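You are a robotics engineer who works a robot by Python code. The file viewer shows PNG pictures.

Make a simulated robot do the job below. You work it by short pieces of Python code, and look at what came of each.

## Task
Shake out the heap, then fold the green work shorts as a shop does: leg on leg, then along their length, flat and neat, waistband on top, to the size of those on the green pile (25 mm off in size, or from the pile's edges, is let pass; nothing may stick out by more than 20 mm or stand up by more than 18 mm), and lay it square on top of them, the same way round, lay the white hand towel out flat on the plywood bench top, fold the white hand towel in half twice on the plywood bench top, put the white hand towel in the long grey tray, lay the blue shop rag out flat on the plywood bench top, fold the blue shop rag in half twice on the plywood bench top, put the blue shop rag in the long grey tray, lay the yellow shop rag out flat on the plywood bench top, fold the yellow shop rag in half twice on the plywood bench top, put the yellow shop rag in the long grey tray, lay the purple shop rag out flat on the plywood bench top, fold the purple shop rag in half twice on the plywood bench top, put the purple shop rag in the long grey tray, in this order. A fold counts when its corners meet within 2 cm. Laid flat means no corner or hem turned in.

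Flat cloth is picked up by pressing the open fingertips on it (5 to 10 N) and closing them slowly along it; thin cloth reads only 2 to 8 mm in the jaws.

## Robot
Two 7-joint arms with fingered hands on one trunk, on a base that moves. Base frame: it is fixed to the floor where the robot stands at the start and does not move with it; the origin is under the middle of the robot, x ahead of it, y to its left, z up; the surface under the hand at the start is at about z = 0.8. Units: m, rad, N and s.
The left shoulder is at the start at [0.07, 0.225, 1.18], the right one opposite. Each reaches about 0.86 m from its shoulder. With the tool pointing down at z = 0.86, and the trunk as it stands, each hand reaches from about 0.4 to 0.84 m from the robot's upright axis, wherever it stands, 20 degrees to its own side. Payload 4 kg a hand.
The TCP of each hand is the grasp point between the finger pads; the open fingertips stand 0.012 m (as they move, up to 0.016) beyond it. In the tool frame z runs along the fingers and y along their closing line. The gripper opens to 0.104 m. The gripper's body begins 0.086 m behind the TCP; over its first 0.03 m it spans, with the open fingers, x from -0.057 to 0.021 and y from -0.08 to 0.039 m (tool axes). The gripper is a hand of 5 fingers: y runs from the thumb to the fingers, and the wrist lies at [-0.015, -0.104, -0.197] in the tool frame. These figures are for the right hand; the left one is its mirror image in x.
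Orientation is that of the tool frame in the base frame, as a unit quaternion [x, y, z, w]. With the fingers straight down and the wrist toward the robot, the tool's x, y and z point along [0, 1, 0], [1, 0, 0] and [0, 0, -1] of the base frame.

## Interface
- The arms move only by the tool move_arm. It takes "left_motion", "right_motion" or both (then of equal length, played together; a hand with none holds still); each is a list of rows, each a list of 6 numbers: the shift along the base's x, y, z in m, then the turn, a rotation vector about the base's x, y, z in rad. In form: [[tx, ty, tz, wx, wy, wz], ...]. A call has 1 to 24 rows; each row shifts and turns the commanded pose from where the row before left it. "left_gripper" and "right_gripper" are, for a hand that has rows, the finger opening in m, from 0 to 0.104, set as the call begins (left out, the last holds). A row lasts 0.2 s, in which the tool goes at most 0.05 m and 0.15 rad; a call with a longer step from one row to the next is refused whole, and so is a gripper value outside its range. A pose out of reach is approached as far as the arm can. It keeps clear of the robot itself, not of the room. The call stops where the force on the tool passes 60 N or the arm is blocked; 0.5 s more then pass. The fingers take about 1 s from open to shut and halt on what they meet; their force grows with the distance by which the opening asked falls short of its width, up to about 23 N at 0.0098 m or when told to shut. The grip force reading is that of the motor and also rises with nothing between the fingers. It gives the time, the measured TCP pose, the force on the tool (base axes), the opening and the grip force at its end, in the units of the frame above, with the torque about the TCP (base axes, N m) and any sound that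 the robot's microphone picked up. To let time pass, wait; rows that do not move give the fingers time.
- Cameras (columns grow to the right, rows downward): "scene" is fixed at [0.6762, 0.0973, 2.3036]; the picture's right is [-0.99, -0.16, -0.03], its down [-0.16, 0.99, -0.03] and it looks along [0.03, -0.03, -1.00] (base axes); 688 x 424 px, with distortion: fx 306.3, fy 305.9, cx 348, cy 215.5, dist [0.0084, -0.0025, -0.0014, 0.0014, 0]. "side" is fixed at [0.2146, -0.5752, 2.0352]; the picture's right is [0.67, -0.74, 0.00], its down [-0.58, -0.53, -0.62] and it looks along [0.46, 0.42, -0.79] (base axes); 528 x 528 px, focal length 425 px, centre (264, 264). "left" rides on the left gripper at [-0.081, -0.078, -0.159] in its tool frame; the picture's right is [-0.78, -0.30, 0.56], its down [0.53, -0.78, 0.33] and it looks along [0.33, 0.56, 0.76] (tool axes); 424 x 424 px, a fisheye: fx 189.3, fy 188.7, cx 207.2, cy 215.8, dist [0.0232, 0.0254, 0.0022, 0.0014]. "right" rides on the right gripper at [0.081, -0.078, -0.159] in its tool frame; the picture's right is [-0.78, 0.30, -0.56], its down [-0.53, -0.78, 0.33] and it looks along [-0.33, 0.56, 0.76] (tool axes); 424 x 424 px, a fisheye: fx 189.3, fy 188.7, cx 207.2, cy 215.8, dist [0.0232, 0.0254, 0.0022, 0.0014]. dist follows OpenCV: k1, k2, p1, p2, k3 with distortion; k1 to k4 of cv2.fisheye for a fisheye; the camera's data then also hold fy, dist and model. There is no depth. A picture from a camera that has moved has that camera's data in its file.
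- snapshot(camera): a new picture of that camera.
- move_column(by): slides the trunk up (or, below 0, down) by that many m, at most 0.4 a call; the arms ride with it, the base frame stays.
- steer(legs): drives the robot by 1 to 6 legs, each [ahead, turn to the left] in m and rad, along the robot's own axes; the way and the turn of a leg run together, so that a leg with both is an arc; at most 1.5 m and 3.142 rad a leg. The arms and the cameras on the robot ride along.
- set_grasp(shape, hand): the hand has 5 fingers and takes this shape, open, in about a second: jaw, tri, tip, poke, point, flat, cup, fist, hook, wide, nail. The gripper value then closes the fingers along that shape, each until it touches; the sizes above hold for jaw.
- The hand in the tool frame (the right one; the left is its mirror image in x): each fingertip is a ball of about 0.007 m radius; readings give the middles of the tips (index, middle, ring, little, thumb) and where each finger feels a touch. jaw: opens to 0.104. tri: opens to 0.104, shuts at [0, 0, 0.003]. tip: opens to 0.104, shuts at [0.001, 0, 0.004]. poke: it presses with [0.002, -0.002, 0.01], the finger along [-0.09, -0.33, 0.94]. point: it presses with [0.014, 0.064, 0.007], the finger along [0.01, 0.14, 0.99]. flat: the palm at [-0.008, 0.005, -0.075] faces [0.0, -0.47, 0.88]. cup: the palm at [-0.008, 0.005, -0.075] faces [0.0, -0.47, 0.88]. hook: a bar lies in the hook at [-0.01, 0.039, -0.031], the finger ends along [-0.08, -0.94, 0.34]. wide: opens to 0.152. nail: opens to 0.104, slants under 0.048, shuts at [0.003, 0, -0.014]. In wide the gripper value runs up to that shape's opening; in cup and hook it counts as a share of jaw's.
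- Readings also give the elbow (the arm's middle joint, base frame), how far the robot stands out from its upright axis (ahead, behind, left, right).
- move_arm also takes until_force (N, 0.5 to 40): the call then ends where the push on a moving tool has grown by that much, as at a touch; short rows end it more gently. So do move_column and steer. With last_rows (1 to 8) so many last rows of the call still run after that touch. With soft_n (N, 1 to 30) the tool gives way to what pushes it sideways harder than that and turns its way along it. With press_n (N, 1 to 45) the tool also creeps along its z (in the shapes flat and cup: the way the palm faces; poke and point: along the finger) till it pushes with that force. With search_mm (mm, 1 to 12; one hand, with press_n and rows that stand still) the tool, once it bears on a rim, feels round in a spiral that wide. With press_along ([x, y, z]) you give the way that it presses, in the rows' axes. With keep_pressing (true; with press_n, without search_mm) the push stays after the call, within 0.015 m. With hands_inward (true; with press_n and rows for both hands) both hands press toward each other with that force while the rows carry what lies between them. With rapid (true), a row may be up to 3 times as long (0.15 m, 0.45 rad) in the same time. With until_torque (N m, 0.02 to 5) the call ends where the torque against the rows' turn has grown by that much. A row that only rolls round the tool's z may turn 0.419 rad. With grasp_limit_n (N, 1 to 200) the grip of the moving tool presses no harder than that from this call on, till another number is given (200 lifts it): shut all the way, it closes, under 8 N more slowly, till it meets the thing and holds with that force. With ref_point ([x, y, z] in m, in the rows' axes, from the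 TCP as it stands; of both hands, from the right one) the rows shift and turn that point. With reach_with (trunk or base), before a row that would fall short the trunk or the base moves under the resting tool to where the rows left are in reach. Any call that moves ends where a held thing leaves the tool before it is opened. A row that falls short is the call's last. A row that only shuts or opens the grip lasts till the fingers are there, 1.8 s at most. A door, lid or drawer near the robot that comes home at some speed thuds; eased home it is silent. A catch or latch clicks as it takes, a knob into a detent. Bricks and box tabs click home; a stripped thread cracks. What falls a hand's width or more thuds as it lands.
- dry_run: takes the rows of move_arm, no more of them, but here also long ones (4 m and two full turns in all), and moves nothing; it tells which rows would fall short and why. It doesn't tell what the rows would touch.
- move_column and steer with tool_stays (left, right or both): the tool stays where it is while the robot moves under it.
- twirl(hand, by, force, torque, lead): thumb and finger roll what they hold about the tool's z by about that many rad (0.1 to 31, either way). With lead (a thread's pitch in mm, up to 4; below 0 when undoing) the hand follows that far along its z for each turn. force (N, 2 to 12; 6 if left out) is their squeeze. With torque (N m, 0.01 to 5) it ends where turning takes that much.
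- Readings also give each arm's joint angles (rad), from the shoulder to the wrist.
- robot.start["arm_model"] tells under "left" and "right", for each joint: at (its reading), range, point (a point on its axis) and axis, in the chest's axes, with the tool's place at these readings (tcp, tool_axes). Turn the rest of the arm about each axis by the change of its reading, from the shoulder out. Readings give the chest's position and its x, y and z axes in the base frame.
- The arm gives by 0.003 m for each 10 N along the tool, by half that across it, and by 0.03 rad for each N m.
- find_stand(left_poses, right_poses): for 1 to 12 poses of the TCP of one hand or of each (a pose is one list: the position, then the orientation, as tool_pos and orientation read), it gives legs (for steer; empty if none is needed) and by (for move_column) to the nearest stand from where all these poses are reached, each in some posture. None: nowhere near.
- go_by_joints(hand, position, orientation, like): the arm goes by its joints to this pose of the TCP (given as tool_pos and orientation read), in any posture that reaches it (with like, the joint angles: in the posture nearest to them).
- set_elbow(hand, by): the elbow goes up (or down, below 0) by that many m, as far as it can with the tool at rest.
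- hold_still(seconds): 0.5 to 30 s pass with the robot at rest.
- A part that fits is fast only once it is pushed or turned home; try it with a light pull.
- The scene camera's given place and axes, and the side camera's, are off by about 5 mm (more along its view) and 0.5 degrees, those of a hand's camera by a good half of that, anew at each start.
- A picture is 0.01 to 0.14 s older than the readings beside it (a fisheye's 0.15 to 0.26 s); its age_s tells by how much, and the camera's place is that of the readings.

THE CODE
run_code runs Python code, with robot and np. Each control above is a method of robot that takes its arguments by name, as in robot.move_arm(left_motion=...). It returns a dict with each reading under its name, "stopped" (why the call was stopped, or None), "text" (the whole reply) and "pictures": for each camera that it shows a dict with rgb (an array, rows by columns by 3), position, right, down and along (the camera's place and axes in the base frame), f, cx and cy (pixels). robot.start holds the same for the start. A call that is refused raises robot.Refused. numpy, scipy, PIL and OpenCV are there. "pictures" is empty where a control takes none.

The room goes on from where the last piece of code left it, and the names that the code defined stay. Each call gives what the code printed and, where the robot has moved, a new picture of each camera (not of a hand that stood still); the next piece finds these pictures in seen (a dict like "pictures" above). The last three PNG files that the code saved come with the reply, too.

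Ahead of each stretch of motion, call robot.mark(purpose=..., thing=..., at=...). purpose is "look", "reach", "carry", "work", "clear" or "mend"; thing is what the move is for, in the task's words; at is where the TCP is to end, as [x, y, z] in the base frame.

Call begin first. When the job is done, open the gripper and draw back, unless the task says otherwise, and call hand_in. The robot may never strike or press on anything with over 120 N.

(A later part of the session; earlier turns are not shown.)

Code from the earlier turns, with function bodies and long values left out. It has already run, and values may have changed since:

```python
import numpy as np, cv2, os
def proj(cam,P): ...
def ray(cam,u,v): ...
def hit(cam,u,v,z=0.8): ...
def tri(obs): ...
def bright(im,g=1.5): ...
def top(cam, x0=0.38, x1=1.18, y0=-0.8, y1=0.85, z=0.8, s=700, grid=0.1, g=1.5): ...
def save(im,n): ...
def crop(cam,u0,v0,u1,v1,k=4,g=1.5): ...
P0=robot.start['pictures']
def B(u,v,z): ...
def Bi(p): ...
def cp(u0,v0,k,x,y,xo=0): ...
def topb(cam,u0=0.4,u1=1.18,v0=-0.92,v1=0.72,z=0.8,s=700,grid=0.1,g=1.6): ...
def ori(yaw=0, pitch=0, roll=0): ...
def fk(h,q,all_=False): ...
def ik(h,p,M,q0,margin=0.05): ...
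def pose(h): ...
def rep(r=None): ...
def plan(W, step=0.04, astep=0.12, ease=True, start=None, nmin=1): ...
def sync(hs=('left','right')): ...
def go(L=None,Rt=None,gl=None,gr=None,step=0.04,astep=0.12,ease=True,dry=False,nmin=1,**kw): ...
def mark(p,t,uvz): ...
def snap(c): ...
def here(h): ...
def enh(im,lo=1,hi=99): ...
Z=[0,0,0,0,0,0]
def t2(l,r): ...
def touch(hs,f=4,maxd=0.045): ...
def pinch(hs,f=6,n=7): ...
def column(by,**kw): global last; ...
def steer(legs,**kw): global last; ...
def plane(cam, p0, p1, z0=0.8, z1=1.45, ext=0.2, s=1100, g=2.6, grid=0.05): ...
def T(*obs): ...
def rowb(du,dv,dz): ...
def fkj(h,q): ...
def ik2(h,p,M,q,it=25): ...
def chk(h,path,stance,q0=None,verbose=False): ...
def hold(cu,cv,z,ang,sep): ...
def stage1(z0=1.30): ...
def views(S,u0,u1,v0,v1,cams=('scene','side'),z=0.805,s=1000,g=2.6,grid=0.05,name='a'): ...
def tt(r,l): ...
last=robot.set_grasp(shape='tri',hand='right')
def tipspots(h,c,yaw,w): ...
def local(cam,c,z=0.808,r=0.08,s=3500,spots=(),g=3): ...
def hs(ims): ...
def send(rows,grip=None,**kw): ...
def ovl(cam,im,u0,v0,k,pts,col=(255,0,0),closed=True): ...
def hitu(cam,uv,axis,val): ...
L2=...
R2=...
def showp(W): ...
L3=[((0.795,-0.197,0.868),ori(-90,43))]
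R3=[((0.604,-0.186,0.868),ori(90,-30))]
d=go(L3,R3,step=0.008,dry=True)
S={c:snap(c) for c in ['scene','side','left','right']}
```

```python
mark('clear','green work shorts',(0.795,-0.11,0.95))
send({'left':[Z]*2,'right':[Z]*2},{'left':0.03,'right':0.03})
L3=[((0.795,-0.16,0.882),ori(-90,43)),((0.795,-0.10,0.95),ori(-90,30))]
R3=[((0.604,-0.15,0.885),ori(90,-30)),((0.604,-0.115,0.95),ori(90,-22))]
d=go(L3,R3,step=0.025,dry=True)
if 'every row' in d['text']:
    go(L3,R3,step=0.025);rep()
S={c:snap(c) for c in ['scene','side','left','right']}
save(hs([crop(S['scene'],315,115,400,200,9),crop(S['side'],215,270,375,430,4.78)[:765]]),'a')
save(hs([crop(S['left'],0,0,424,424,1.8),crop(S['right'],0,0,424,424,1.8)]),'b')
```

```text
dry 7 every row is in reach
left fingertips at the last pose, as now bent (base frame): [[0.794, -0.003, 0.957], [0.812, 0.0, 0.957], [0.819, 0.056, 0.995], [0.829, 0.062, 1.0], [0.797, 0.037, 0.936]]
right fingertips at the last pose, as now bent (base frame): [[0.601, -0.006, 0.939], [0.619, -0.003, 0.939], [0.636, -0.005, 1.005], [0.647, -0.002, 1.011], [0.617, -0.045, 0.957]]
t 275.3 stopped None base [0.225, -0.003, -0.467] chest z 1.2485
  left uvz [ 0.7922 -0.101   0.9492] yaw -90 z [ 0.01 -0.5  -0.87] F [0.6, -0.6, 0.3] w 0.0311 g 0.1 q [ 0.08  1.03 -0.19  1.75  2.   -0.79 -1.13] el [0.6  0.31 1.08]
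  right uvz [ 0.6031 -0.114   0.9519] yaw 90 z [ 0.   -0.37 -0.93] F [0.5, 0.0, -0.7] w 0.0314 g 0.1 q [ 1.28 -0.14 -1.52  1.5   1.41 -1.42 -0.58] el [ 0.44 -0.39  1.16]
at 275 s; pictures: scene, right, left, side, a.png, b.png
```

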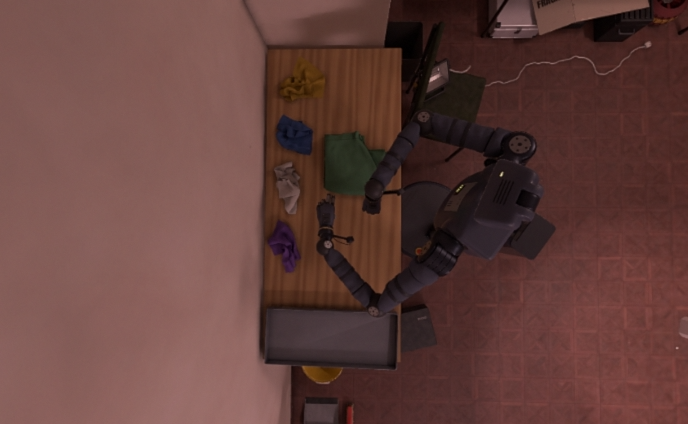

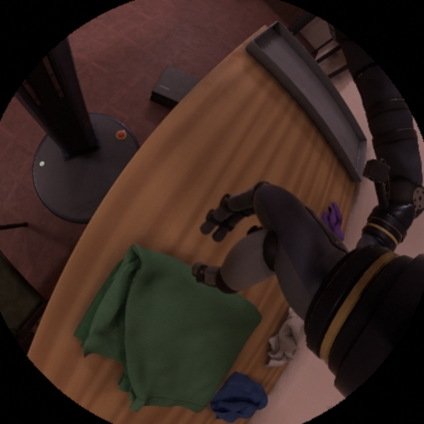

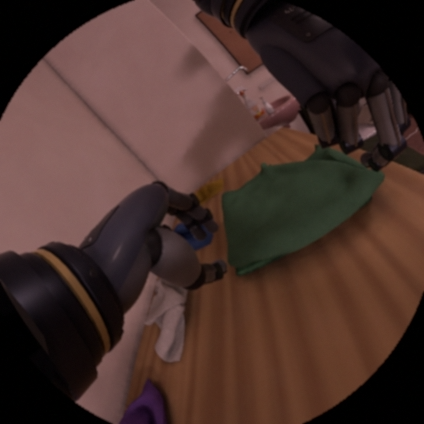

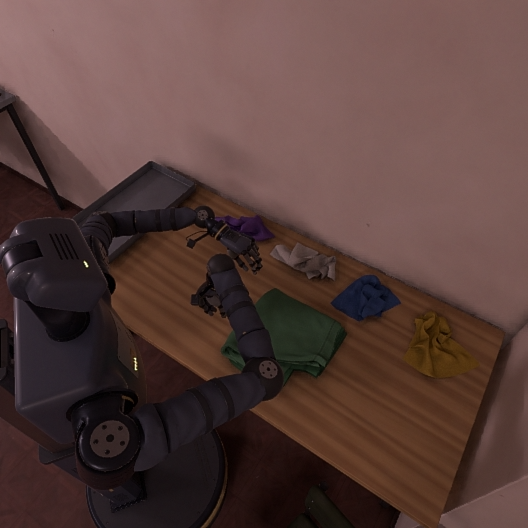

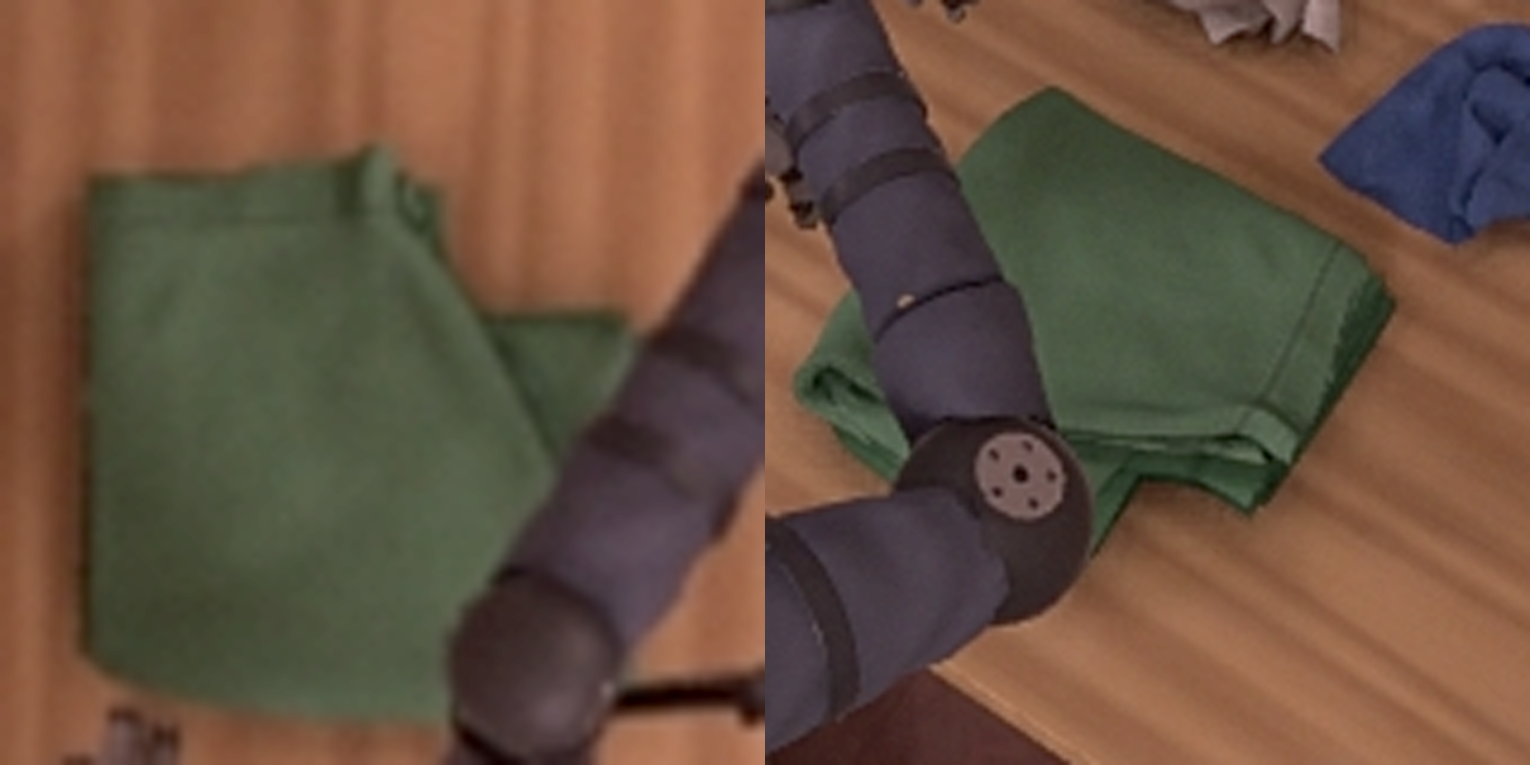

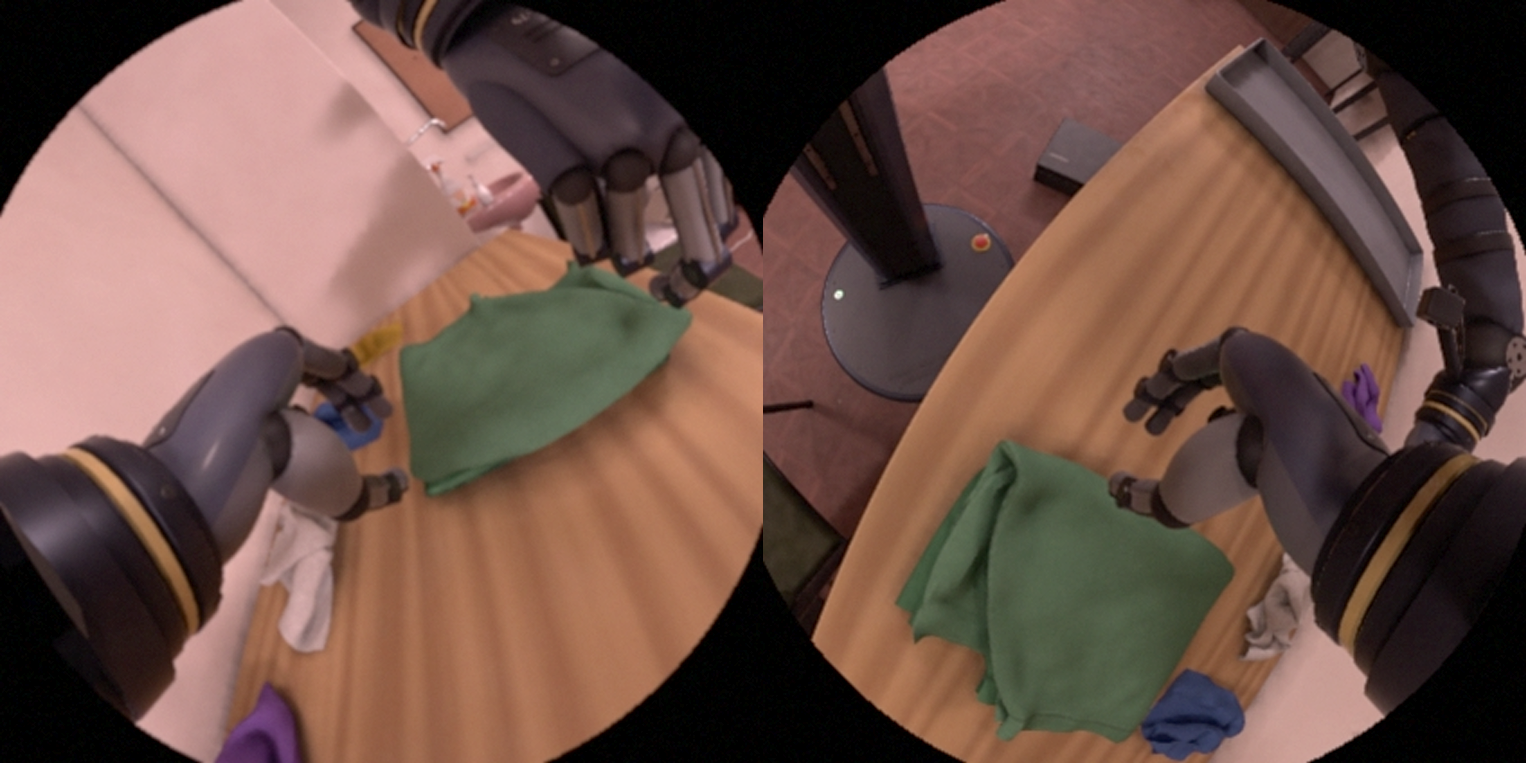

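```python
def outline(im,u0,u1,v0,v1,s,pts,col=(255,0,0)):
    P=np.array([[(v1-v)*s,(u1-u)*s] for u,v in pts]).round().astype(np.int32)
    cv2.polylines(im,[P],True,col,1);return im
ims=[]
for c,z in[('scene',0.85),('right',0.85),('side',0.85)]:
    im=topb(S[c],0.48,0.90,-0.50,-0.10,z=z,s=1500,g=2.2,grid=0.05);ims.append(im)
ims0=[topb(P0[c],0.48,0.90,-0.50,-0.10,z=0.837,s=1500,g=2.2,grid=0.05) for c in ['scene','side']]
save(np.hstack(ims),'a');save(np.hstack(ims0),'b')
save(hs([crop(S['right'],60,225,280,424,4,g=2.2),crop(S['left'],200,120,400,319,4,g=2.2)]),'c')
```

```text
at 275 s; pictures: a.png, b.png, c.png
```

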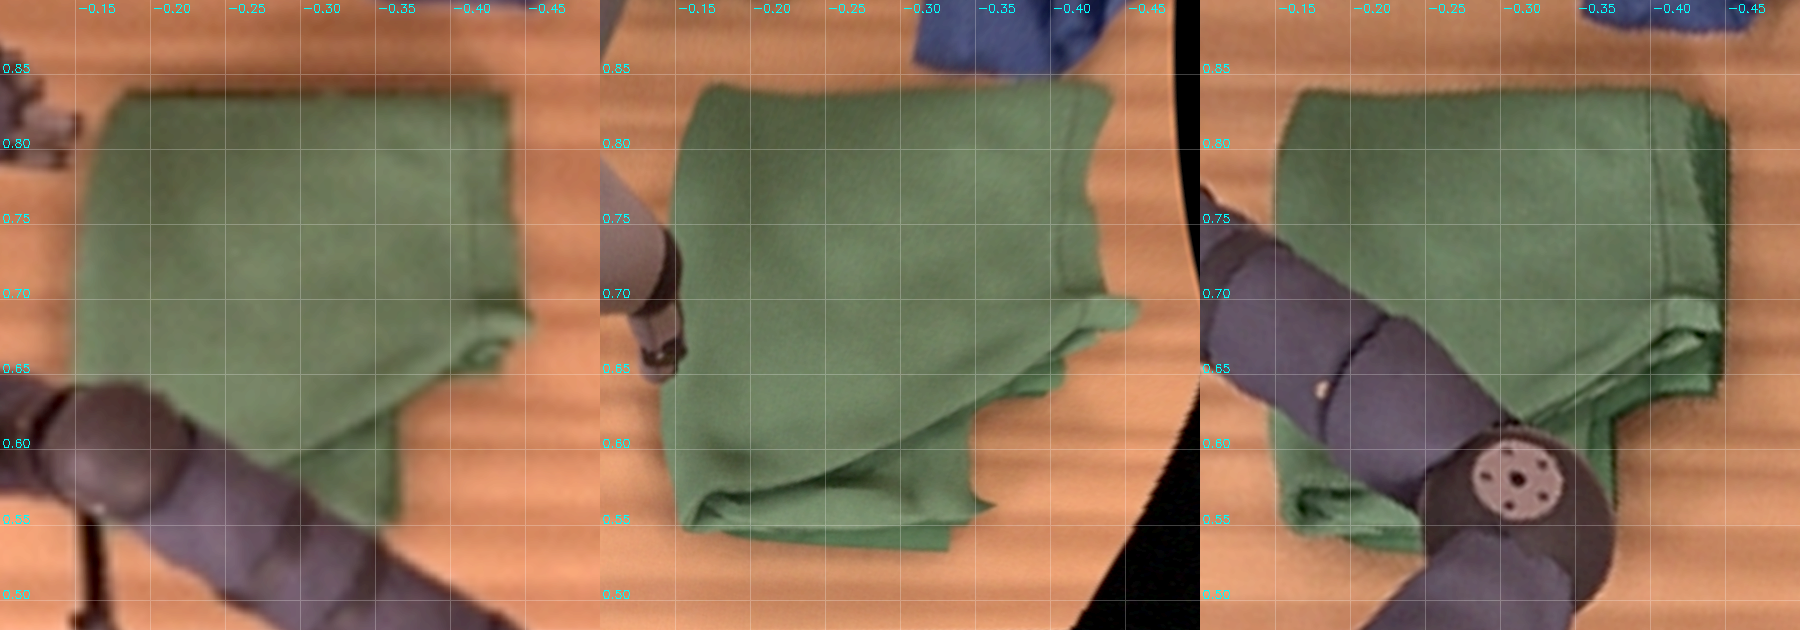

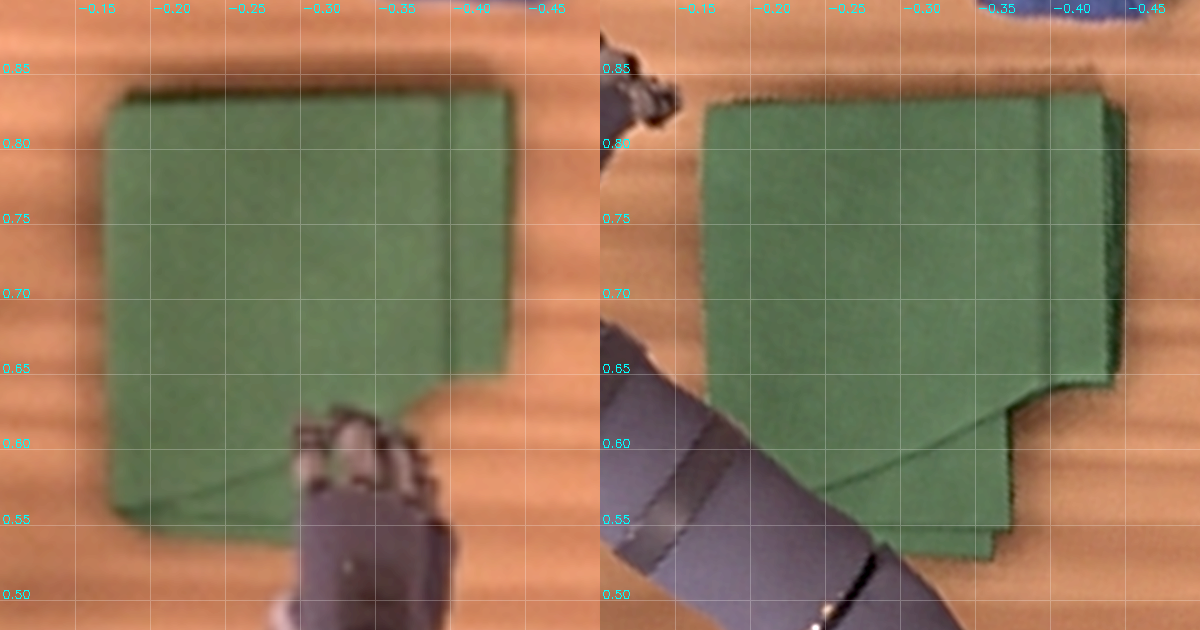

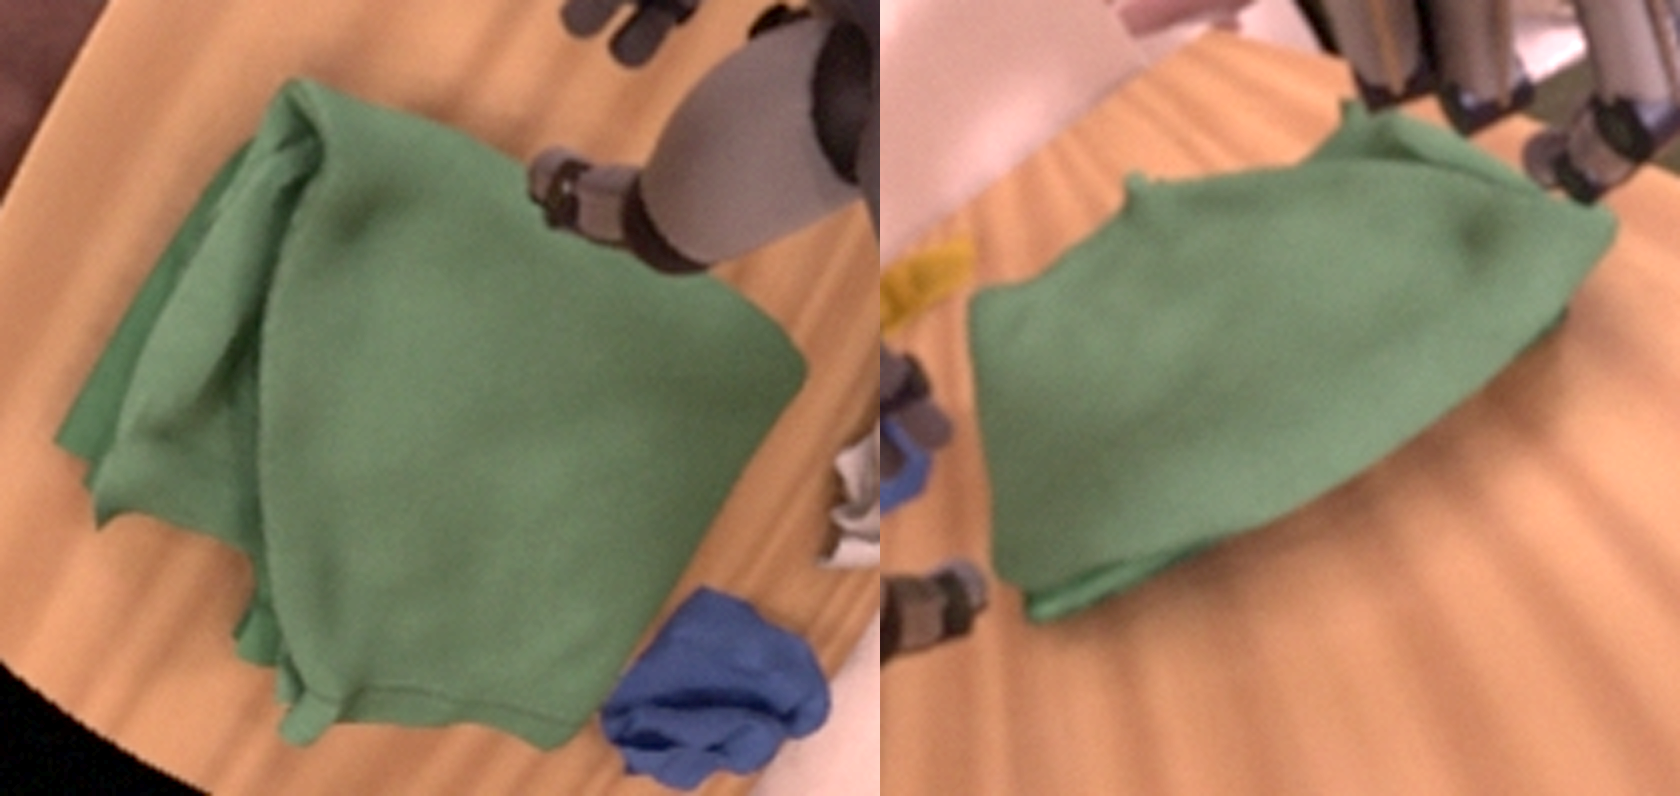

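```python
S_pre=S
mark('mend','green work shorts',(0.785,-0.187,0.85))
L3=[((0.786,-0.165,0.925),ori(-90,22)),((0.785,-0.187,0.872),ori(-90,20))]
R3=[((0.613,-0.16,0.925),ori(90,-20)),((0.615,-0.177,0.865),ori(90,-20))]
d=go(L3,R3,step=0.025,dry=True)
if 'every row' in d['text']:
    go(L3,R3,0.075,0.08,step=0.025);rep()
S={c:snap(c) for c in ['scene','side','left','right']}
save(hs([crop(S['scene'],315,115,400,200,9),crop(S['side'],215,270,375,430,4.78)[:765]]),'a')
save(hs([crop(S['left'],0,0,424,424,1.8),crop(S['right'],0,0,424,424,1.8)]),'b')
for h in('left','right'): print([k for k in last if h in k and 'tip' in k], [np.round([Bi(p) for p in last[k]],3) for k in last if h in k and 'tips' in k])
```

```text
dry 7 every row is in reach
left fingertips at the last pose, as now bent (base frame): [[0.8, -0.09, 0.876], [0.818, -0.088, 0.876], [0.826, -0.038, 0.922], [0.837, -0.033, 0.928], [0.802, -0.047, 0.862]]
right fingertips at the last pose, as now bent (base frame): [[0.621, -0.065, 0.855], [0.639, -0.062, 0.855], [0.656, -0.067, 0.921], [0.667, -0.064, 0.927], [0.637, -0.105, 0.871]]
t 277.2 stopped None base [0.225, -0.003, -0.467] chest z 1.2486
  left uvz [ 0.786  -0.1861  0.8727] yaw -90 z [ 0.   -0.34 -0.94] F [-0.2, 1.0, 0.3] w 0.075 g 0.1 q [ 0.39  0.82 -0.56  1.61  1.58 -0.76 -0.86] el [0.63 0.24 1.04]
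  right uvz [ 0.6152 -0.1762  0.8663] yaw 90 z [-0.   -0.35 -0.94] F [0.2, -0.1, -0.5] w 0.079 g 0.0 q [ 1.14 -0.01 -1.56  1.4   1.36 -1.31 -0.8 ] el [ 0.4  -0.42  1.11]
['left_fingertips'] [array([[-0.001,  0.046,  0.003],
       [ 0.015,  0.042,  0.004],
       [ 0.023, -0.01 , -0.055],
       [ 0.034, -0.013, -0.062],
       [-0.007, -0.045,  0.003]])]
['right_fingertips'] [array([[ 0.017,  0.045,  0.004],
       [-0.002,  0.048,  0.004],
       [-0.025, -0.003, -0.055],
       [-0.037, -0.002, -0.062],
       [-0.007, -0.048,  0.003]])]
at 277 s; pictures: scene, right, left, side, a.png, b.png
```

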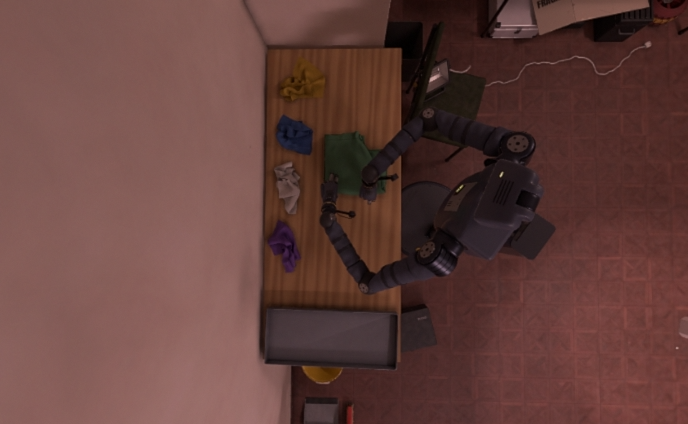

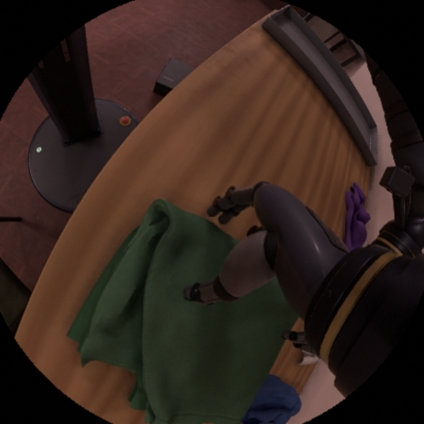

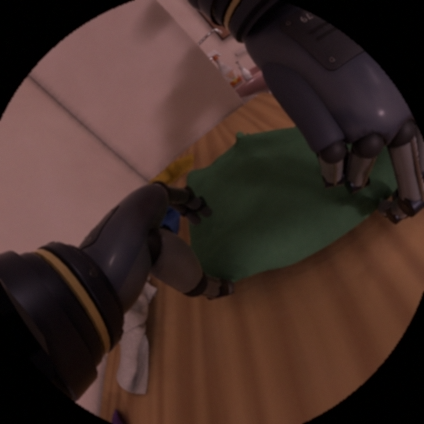

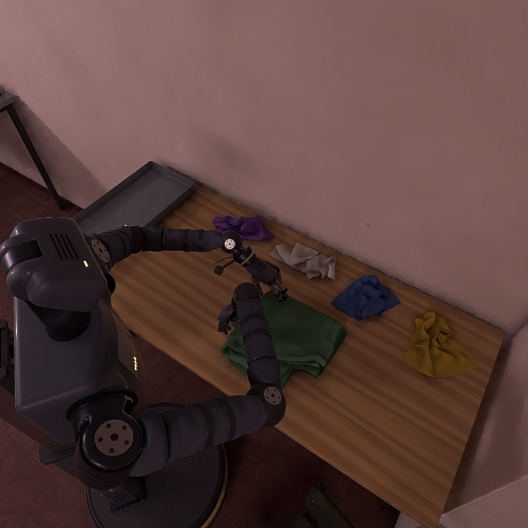

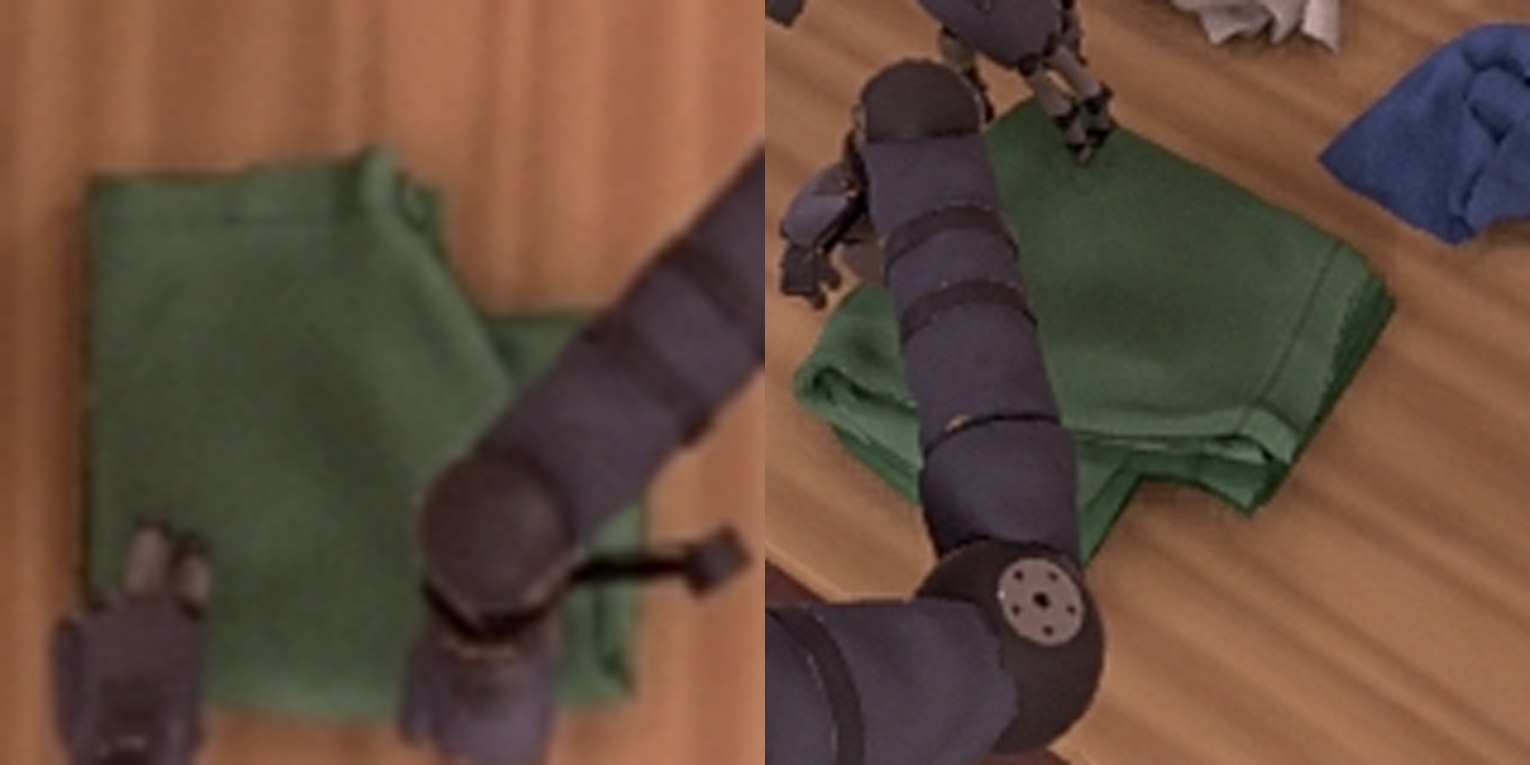

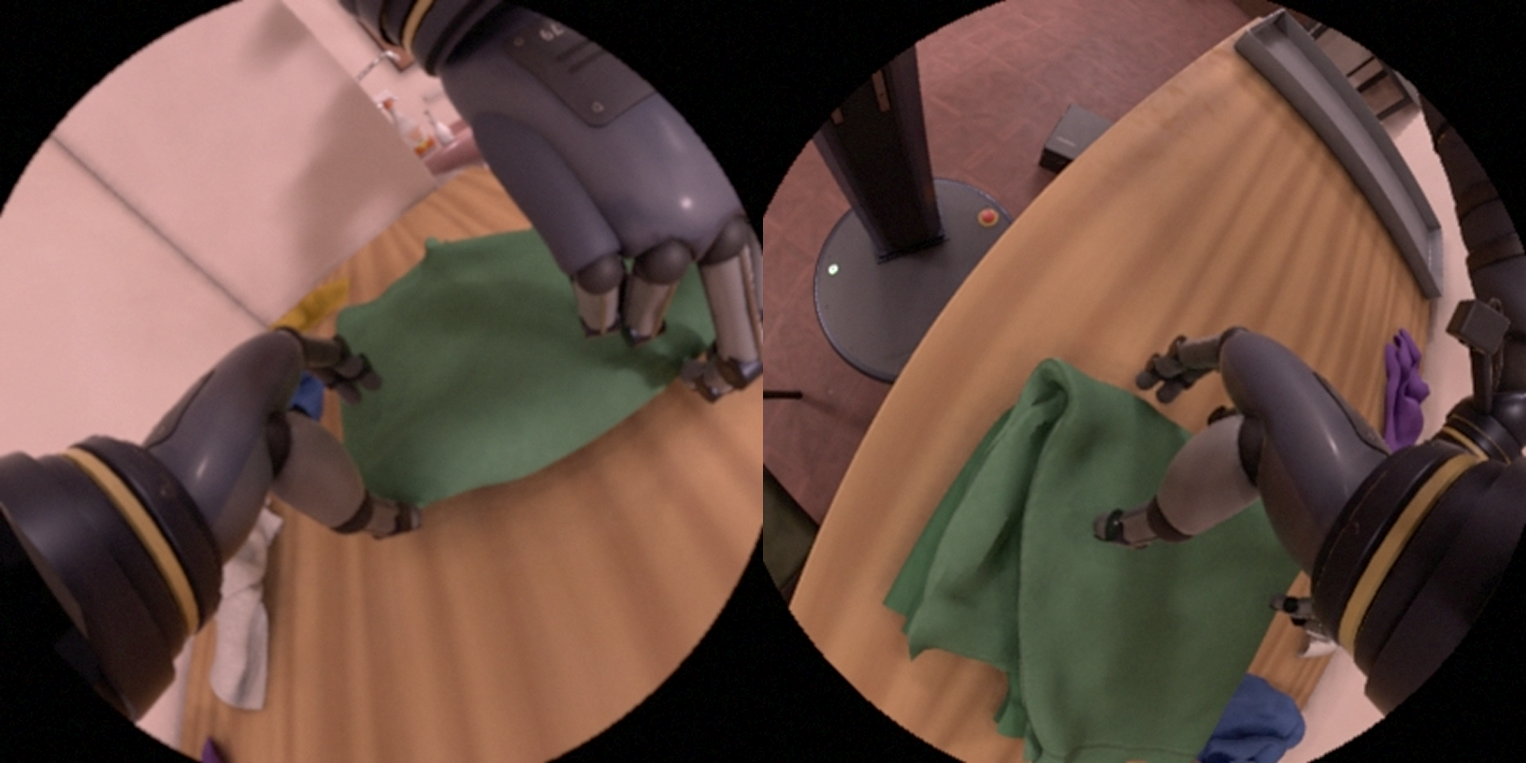

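```python
touch(['left','right'],f=3,maxd=0.03);rep()
H=['left','right']
send({h:[Z]*3 for h in H},press_n=5,press_along=[0,0,-1]);rep()
send({h:[Z]*8 for h in H},{h:0.0 for h in H},press_n=5,press_along=[0,0,-1]);rep()
S={c:snap(c) for c in ['scene','side','left','right']}
save(hs([crop(S['scene'],315,115,400,200,9),crop(S['side'],215,270,375,430,4.78)[:765]]),'a')
save(hs([crop(S['left'],0,0,424,424,1.8),crop(S['right'],0,0,424,424,1.8)]),'b')
```

```text
t 278.8 stopped None base [0.225, -0.003, -0.467] chest z 1.2486
  left uvz [ 0.7847 -0.186   0.8426] yaw -90 z [-0.   -0.34 -0.94] F [0.5, 0.7, 0.1] w 0.075 g 0.1 q [ 0.36  0.78 -0.56  1.54  1.6  -0.74 -0.95] el [0.62 0.23 1.03]
  right uvz [ 0.6146 -0.1775  0.8356] yaw 90 z [-0.   -0.35 -0.94] F [-0.6, 0.4, 0.5] w 0.0793 g 0.1 q [ 1.1  -0.02 -1.59  1.35  1.33 -1.26 -0.84] el [ 0.4  -0.41  1.1 ]
t 279.9 stopped None base [0.2249, -0.003, -0.467] chest z 1.2486
  left uvz [ 0.7867 -0.1871  0.8374] yaw -90 z [ 0.   -0.35 -0.94] F [-0.3, -0.1, 1.9] w 0.0753 g 0.1 q [ 0.36  0.77 -0.56  1.52  1.6  -0.74 -0.97] el [0.62 0.23 1.03]
  right uvz [ 0.6138 -0.1769  0.8338] yaw 90 z [ 0.   -0.35 -0.94] F [-0.7, 0.7, 3.0] w 0.0821 g 0.0 q [ 1.09 -0.02 -1.59  1.34  1.32 -1.26 -0.84] el [ 0.4  -0.41  1.1 ]
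t 284.1 stopped None base [0.225, -0.003, -0.465] chest z 1.2495
  left uvz [ 0.7887 -0.1871  0.8457] yaw -90 z [ 0.01 -0.35 -0.94] F [2.9, -0.4, 5.6] w 0.0147 g 23.2 q [ 0.36  0.78 -0.56  1.54  1.6  -0.74 -0.96] el [0.62 0.23 1.03]
  right uvz [ 0.6145 -0.1743  0.8332] yaw 90 z [ 0.   -0.35 -0.94] F [-0.1, 2.3, 6.0] w 0.0393 g 4.4 q [ 1.09 -0.02 -1.59  1.34  1.32 -1.26 -0.84] el [ 0.4  -0.41  1.1 ]
at 284 s; pictures: scene, right, left, side, a.png, b.png
```

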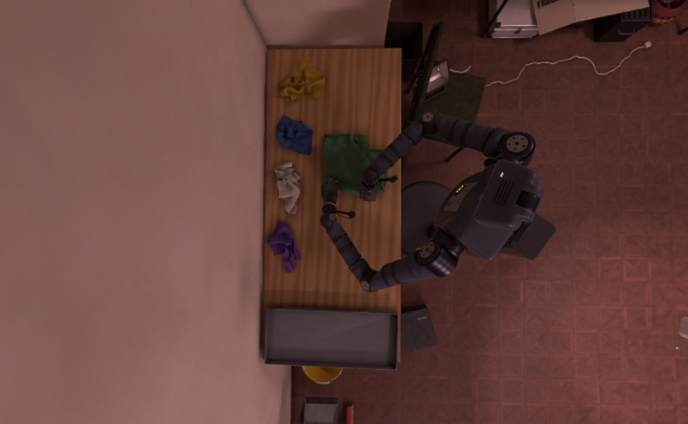

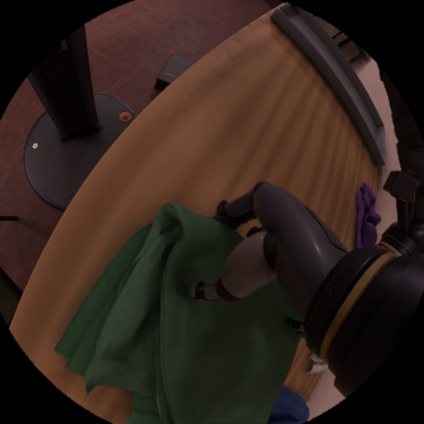

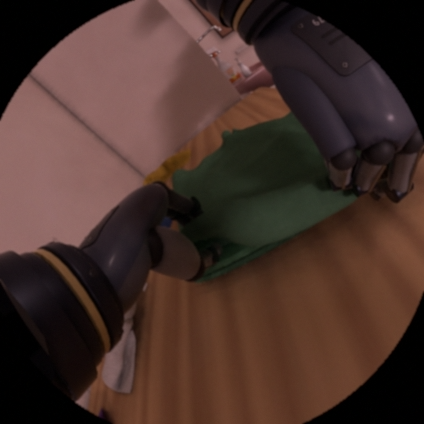

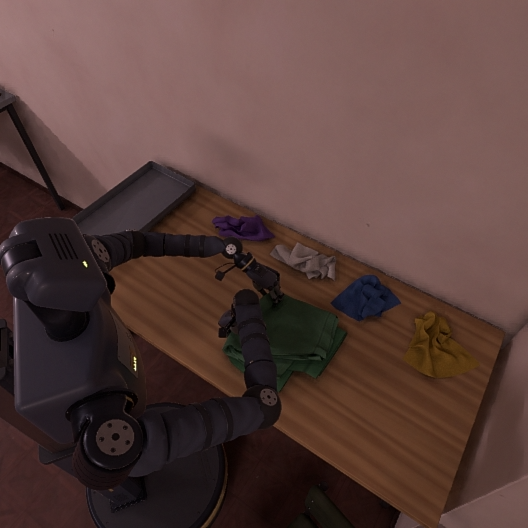

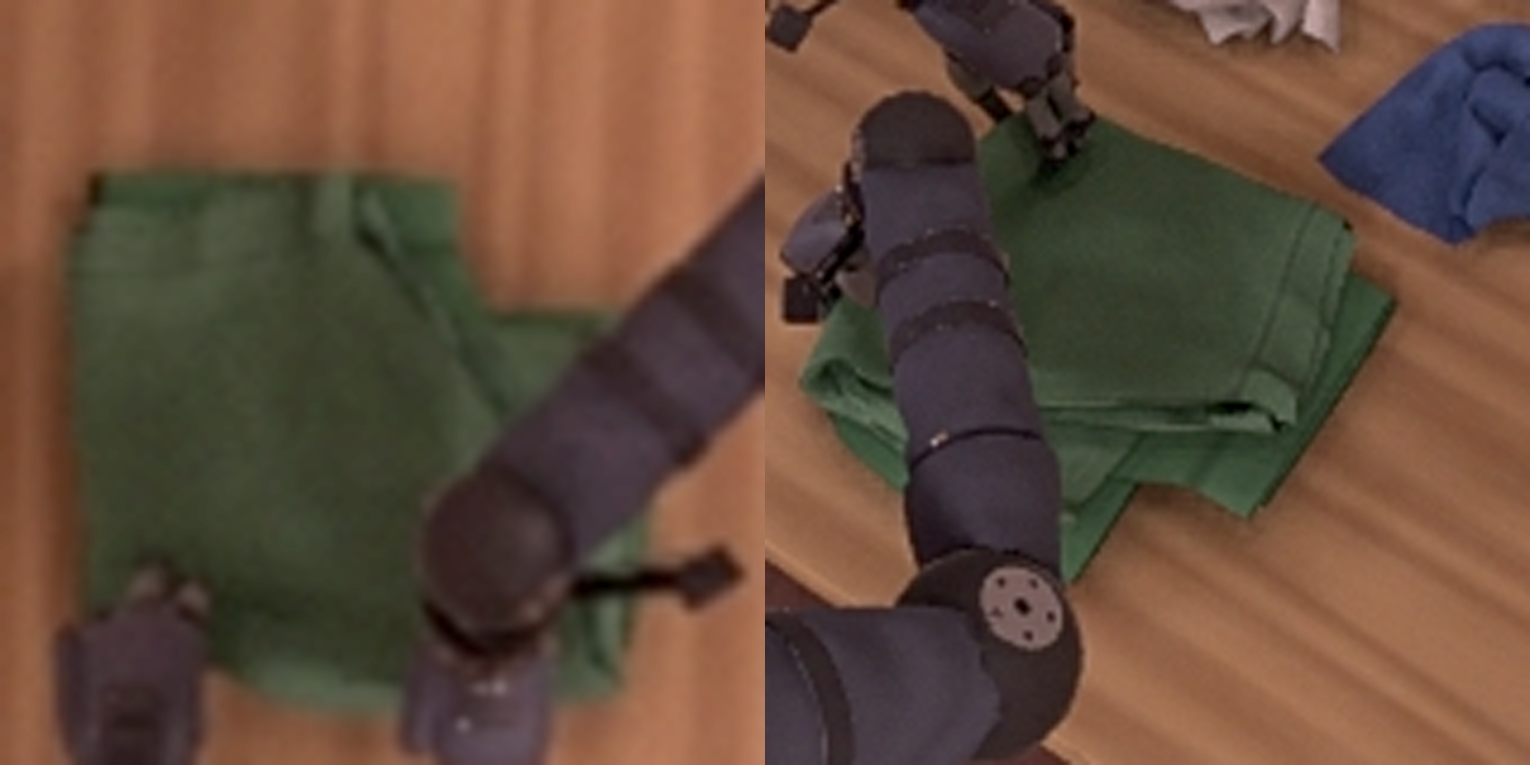

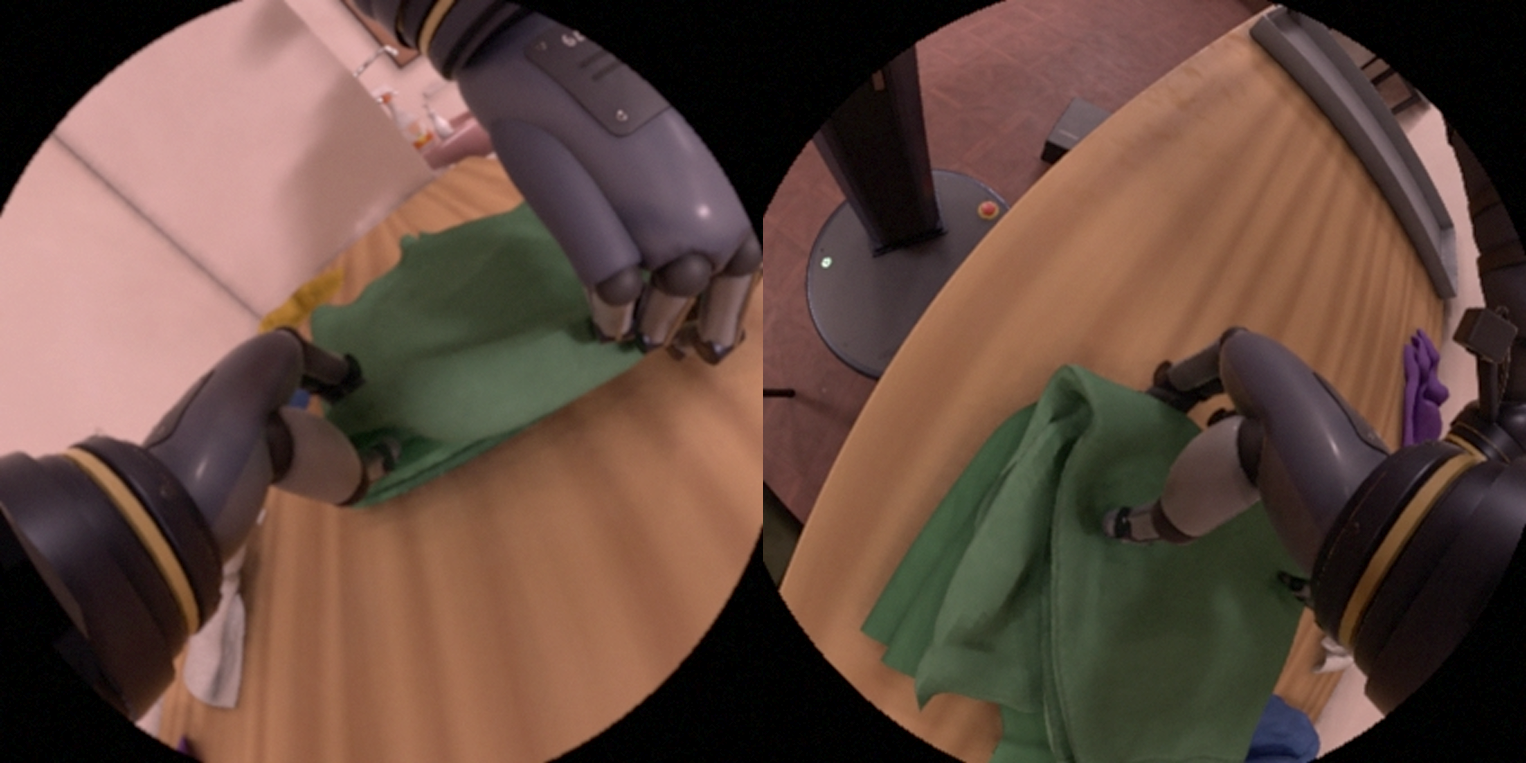

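```python
send({'right':[rowb(0,0,0.003)]*4+[Z]*3},{'right':0.0});rep()
print(np.round(last['right_fingertips'],3),np.round(last['left_fingertips'],3))
S={c:snap(c) for c in ['scene','side','left','right']}
save(hs([crop(S['scene'],315,115,400,200,9),crop(S['side'],215,270,375,430,4.78)[:765]]),'a')
save(hs([crop(S['left'],0,0,424,424,1.8),crop(S['right'],0,0,424,424,1.8)]),'b')
```

```text
t 288.8 stopped None base [0.225, -0.003, -0.467] chest z 1.2495
  left uvz [ 0.7873 -0.1868  0.8458] yaw -90 z [ 0.01 -0.35 -0.94] F [1.5, 2.5, 8.3] w 0.0111 g 22.7 q [ 0.36  0.78 -0.56  1.54  1.6  -0.74 -0.96] el [0.62 0.23 1.03]
  right uvz [ 0.6123 -0.1762  0.8439] yaw 90 z [ 0.01 -0.35 -0.94] F [0.2, -1.4, 2.6] w 0.0032 g 13.9 q [ 1.11 -0.02 -1.58  1.37  1.33 -1.28 -0.83] el [ 0.4  -0.41  1.1 ]
[[ 0.007 -0.004  0.002]
 [-0.01  -0.003  0.002]
 [-0.025 -0.006 -0.061]
 [-0.037 -0.008 -0.066]
 [-0.001 -0.025  0.004]] [[-0.007  0.015  0.004]
 [ 0.008  0.012  0.004]
 [ 0.026 -0.004 -0.066]
 [ 0.037 -0.005 -0.071]
 [-0.003 -0.006  0.001]]
at 289 s; pictures: scene, right, left, side, a.png, b.png
```

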